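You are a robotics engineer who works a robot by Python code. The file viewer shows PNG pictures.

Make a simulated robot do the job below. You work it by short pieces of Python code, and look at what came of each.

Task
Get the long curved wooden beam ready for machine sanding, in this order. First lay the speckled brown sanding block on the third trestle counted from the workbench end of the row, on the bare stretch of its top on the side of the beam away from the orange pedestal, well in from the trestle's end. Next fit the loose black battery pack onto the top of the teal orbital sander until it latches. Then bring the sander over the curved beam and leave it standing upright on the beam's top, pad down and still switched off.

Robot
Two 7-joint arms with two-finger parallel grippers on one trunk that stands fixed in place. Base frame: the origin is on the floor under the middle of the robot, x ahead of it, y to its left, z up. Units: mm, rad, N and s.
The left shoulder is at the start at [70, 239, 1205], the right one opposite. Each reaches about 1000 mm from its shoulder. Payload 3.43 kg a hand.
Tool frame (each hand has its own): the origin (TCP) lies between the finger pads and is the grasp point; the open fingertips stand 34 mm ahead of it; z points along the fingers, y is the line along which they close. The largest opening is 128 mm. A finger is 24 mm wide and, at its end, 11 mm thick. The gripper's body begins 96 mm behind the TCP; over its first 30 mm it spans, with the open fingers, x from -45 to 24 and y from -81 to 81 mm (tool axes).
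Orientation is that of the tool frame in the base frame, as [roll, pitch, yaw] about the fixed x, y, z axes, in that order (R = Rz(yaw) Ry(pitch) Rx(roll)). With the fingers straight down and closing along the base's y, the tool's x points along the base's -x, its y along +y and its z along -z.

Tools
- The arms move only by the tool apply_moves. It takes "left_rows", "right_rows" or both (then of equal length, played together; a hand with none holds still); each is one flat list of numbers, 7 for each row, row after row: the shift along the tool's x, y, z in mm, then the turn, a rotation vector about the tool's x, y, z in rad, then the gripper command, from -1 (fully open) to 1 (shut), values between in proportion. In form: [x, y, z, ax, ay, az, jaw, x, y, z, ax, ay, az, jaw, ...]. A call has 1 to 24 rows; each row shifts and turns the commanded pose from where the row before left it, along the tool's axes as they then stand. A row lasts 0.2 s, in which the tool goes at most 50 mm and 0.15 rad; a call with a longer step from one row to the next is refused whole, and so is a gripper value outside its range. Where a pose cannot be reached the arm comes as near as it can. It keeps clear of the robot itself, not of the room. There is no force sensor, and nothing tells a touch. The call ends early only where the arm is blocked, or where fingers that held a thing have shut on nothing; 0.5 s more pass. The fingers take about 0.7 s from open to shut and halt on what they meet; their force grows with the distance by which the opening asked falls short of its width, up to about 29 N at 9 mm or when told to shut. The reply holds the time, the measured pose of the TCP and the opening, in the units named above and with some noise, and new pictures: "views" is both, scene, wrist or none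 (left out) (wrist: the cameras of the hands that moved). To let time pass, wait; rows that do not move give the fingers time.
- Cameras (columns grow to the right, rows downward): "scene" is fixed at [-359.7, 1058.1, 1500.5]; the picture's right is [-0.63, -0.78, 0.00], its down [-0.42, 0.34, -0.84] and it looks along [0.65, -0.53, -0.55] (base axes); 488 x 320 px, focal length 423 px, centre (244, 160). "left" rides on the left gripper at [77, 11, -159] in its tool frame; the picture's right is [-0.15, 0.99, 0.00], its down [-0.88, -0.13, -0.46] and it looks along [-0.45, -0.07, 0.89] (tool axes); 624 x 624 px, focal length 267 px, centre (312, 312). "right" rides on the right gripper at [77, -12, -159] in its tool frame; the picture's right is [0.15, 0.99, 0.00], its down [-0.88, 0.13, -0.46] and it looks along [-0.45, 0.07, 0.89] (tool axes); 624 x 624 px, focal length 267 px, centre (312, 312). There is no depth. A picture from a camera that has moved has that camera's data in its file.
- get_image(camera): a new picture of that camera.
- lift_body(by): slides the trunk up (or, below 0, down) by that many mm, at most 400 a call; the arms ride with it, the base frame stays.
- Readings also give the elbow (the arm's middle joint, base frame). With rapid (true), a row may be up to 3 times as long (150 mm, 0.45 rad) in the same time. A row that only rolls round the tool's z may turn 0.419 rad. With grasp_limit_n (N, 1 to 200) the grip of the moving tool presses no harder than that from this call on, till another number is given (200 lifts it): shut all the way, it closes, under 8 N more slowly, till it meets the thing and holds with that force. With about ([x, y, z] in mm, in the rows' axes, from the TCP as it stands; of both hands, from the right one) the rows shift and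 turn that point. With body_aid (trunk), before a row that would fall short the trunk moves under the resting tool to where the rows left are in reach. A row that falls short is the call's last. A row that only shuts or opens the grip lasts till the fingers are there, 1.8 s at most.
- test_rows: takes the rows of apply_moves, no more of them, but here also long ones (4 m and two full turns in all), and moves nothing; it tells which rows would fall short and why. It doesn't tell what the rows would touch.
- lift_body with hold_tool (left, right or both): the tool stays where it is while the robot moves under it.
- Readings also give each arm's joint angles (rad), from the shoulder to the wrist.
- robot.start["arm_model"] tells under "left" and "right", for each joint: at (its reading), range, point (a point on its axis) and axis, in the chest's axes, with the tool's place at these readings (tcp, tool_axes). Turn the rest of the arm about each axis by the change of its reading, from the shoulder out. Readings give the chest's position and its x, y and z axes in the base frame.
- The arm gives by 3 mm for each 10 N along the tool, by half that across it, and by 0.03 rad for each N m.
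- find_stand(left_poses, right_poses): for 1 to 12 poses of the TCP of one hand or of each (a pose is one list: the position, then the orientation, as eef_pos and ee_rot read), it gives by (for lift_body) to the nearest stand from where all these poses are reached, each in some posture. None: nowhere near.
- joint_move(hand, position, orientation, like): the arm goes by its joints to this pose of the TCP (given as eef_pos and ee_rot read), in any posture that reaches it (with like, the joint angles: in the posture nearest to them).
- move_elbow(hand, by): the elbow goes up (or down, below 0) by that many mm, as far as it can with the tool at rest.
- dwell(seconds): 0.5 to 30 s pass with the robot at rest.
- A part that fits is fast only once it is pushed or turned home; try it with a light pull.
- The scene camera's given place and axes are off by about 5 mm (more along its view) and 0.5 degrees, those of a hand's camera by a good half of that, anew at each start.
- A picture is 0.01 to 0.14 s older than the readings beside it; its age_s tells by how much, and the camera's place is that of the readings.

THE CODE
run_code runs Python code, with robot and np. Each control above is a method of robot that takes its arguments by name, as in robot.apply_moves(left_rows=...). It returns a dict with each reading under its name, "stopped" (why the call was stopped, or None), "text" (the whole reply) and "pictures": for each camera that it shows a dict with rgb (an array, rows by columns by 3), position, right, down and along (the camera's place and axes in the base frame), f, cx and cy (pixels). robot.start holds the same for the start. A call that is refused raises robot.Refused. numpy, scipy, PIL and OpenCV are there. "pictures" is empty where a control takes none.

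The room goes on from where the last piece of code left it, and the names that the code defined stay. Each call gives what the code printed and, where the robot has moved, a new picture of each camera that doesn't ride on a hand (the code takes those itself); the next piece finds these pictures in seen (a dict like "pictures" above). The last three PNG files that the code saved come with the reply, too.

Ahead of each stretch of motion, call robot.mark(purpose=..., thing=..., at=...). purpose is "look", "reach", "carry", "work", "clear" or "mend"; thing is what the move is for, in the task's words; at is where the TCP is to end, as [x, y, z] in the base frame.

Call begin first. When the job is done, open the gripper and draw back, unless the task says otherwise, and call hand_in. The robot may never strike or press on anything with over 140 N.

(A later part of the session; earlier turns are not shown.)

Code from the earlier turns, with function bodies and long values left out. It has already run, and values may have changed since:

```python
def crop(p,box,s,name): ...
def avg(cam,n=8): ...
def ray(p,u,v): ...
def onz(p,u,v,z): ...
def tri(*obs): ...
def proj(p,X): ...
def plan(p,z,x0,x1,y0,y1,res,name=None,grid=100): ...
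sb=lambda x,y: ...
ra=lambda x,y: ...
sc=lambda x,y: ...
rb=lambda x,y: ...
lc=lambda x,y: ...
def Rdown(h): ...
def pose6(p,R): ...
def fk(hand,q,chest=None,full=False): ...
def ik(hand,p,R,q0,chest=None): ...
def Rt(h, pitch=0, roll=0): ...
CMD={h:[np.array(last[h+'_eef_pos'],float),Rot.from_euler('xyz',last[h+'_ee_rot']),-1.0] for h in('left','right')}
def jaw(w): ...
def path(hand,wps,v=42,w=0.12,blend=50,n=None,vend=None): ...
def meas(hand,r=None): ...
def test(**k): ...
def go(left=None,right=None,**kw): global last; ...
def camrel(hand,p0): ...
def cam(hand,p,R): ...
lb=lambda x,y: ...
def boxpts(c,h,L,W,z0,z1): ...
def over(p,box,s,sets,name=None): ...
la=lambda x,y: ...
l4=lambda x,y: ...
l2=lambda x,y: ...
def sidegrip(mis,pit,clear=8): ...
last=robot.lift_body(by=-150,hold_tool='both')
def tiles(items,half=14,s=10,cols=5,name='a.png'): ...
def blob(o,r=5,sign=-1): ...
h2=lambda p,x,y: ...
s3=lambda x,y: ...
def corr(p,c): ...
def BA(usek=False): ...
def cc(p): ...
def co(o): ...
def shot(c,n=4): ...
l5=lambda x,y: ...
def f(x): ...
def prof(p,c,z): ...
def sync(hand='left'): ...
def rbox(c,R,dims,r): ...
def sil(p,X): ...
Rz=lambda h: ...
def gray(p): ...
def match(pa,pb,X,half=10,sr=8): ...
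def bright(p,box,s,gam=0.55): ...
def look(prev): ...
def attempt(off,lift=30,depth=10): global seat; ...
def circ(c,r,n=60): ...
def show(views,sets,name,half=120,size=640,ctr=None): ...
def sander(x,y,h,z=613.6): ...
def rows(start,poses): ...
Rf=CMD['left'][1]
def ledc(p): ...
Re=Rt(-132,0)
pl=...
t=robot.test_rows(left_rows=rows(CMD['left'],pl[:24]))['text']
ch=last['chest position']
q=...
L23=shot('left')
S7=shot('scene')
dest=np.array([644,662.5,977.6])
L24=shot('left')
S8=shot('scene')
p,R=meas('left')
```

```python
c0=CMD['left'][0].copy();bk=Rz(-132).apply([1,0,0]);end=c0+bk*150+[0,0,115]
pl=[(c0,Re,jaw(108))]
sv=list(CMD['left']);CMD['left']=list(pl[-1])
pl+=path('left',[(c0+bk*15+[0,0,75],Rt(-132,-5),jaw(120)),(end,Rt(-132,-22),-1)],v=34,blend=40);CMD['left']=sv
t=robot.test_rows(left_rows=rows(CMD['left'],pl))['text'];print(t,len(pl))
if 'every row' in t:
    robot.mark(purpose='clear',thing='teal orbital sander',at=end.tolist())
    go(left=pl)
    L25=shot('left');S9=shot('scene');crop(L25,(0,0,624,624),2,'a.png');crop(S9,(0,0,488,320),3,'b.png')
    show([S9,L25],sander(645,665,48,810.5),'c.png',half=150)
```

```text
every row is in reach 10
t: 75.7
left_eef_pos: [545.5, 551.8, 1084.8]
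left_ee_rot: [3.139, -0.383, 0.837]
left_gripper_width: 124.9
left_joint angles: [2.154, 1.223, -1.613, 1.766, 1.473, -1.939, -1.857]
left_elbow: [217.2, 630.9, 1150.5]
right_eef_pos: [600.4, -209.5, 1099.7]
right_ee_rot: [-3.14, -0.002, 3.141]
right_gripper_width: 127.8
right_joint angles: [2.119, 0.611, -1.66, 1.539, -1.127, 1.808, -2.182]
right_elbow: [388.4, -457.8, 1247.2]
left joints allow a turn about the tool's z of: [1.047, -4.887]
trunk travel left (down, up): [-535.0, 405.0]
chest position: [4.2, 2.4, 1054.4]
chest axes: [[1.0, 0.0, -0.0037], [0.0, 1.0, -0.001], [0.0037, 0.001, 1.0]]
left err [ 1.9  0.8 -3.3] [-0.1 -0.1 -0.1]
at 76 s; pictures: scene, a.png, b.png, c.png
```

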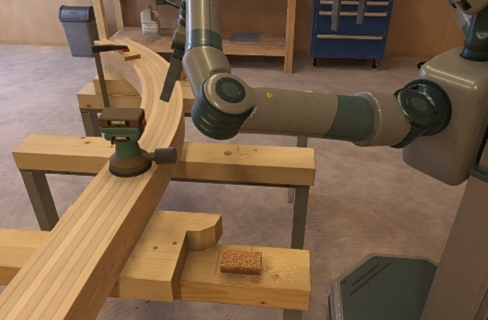

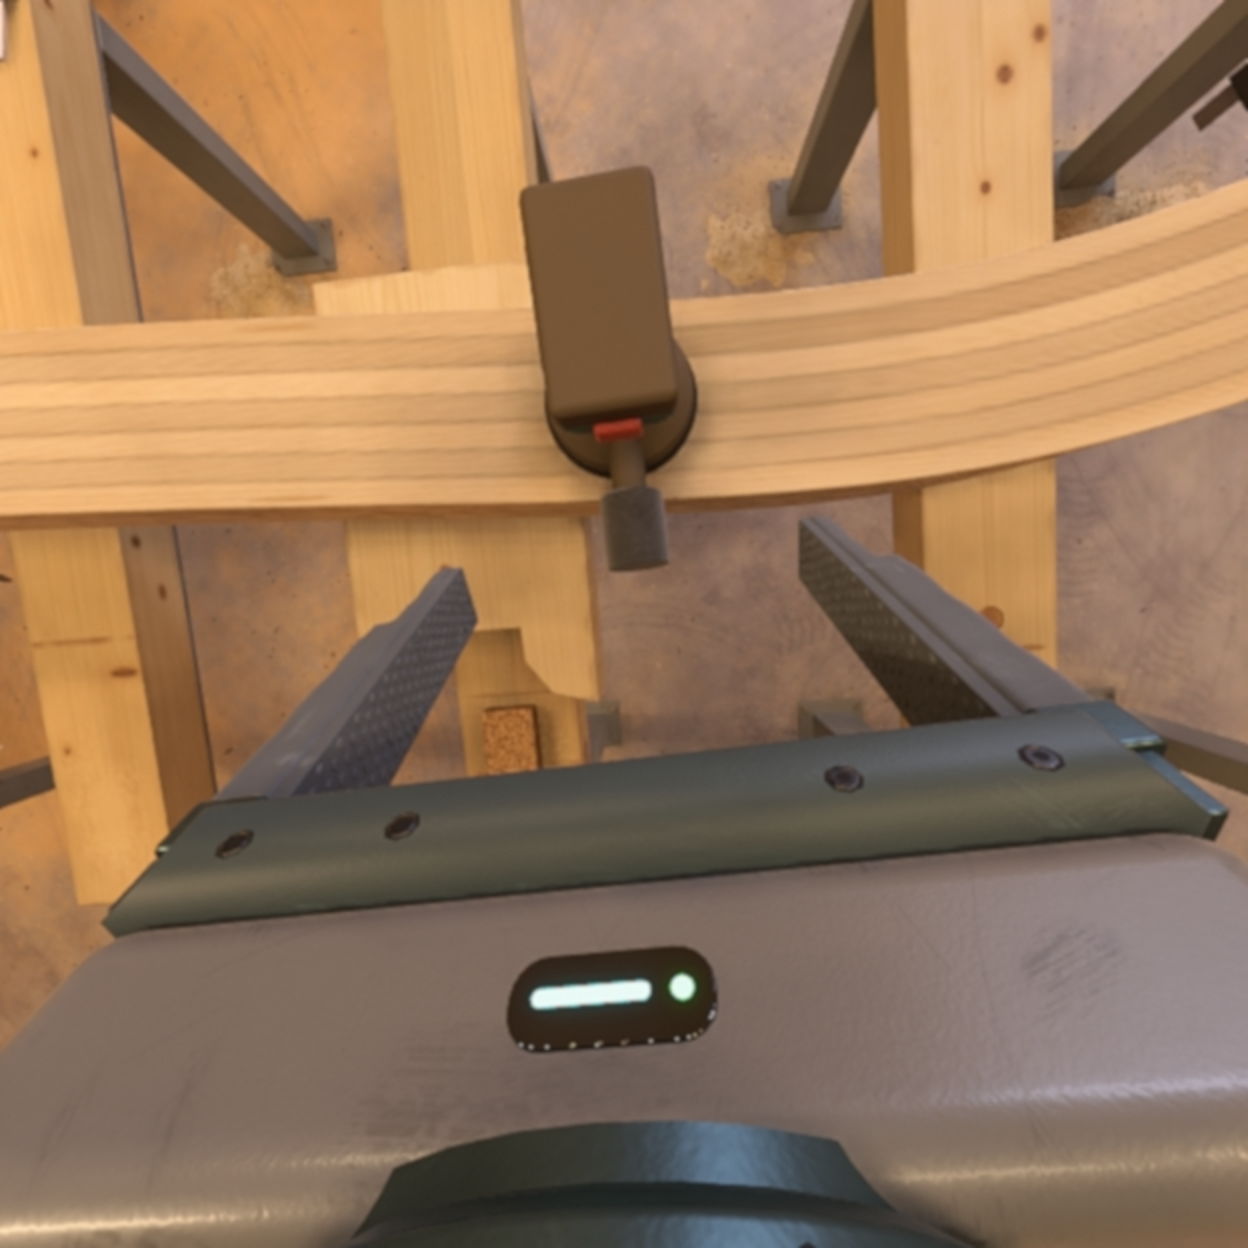

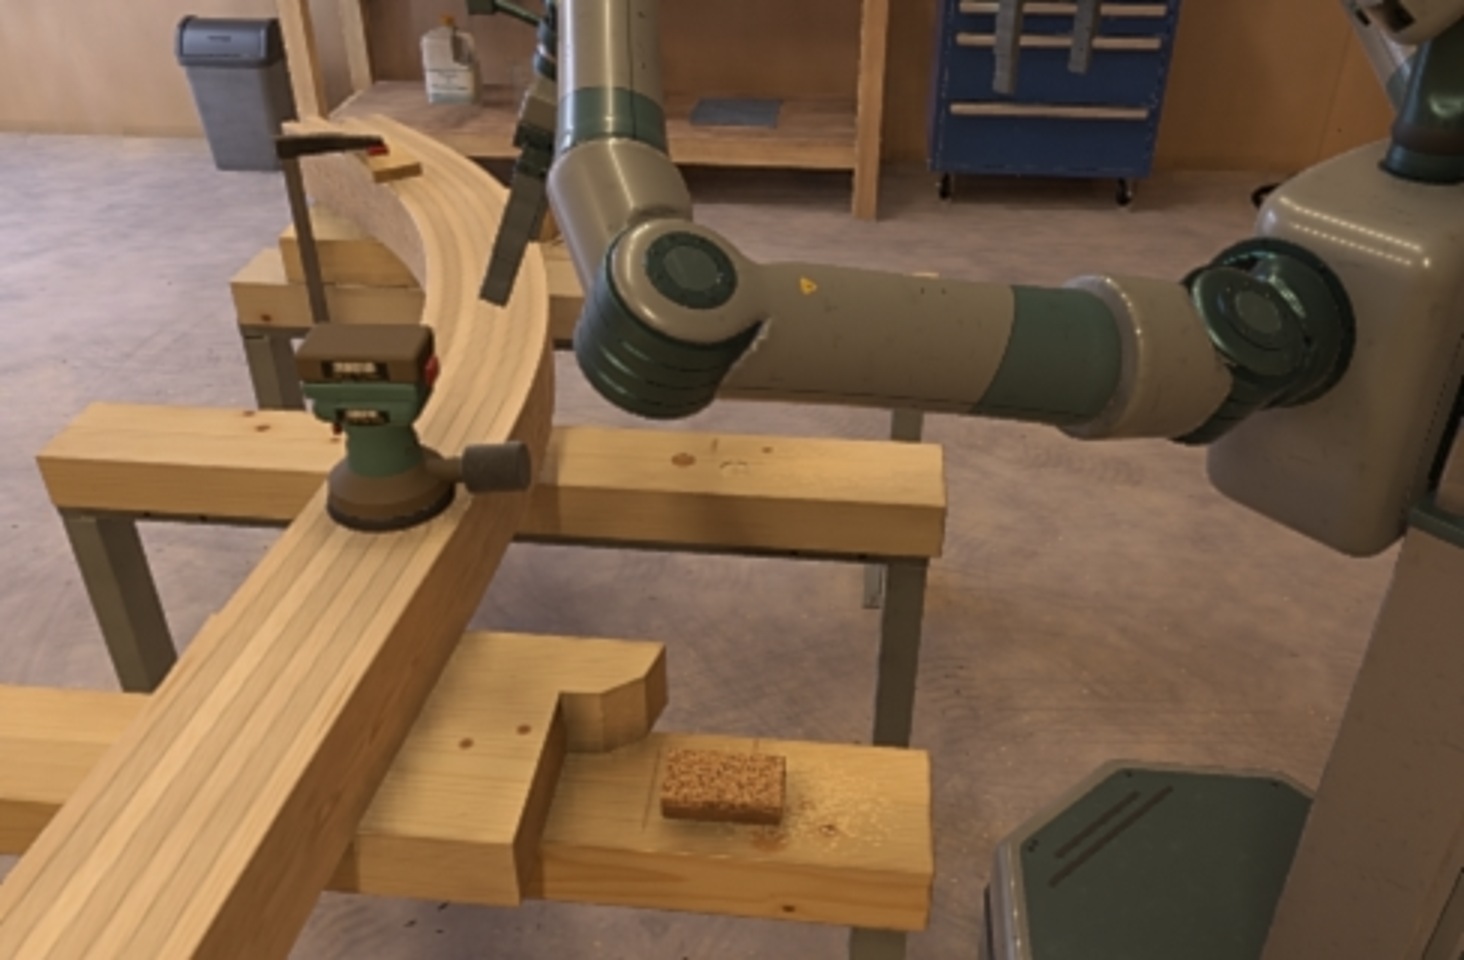

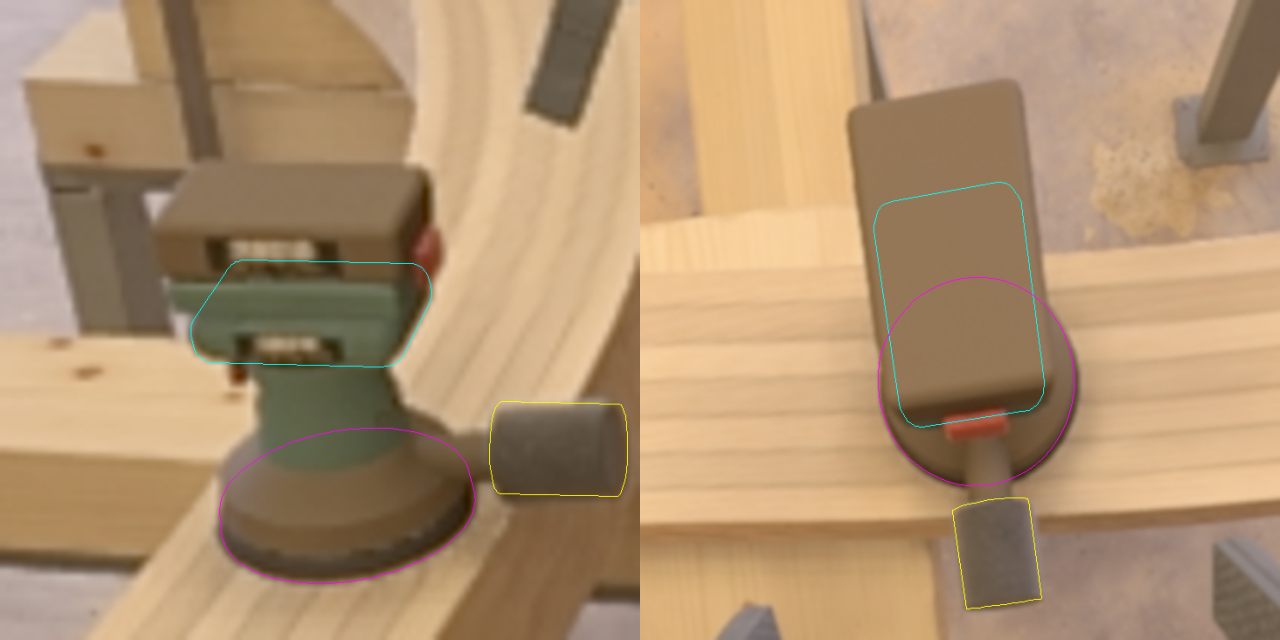

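Request:
hand_in()

```text
Handed in.
```

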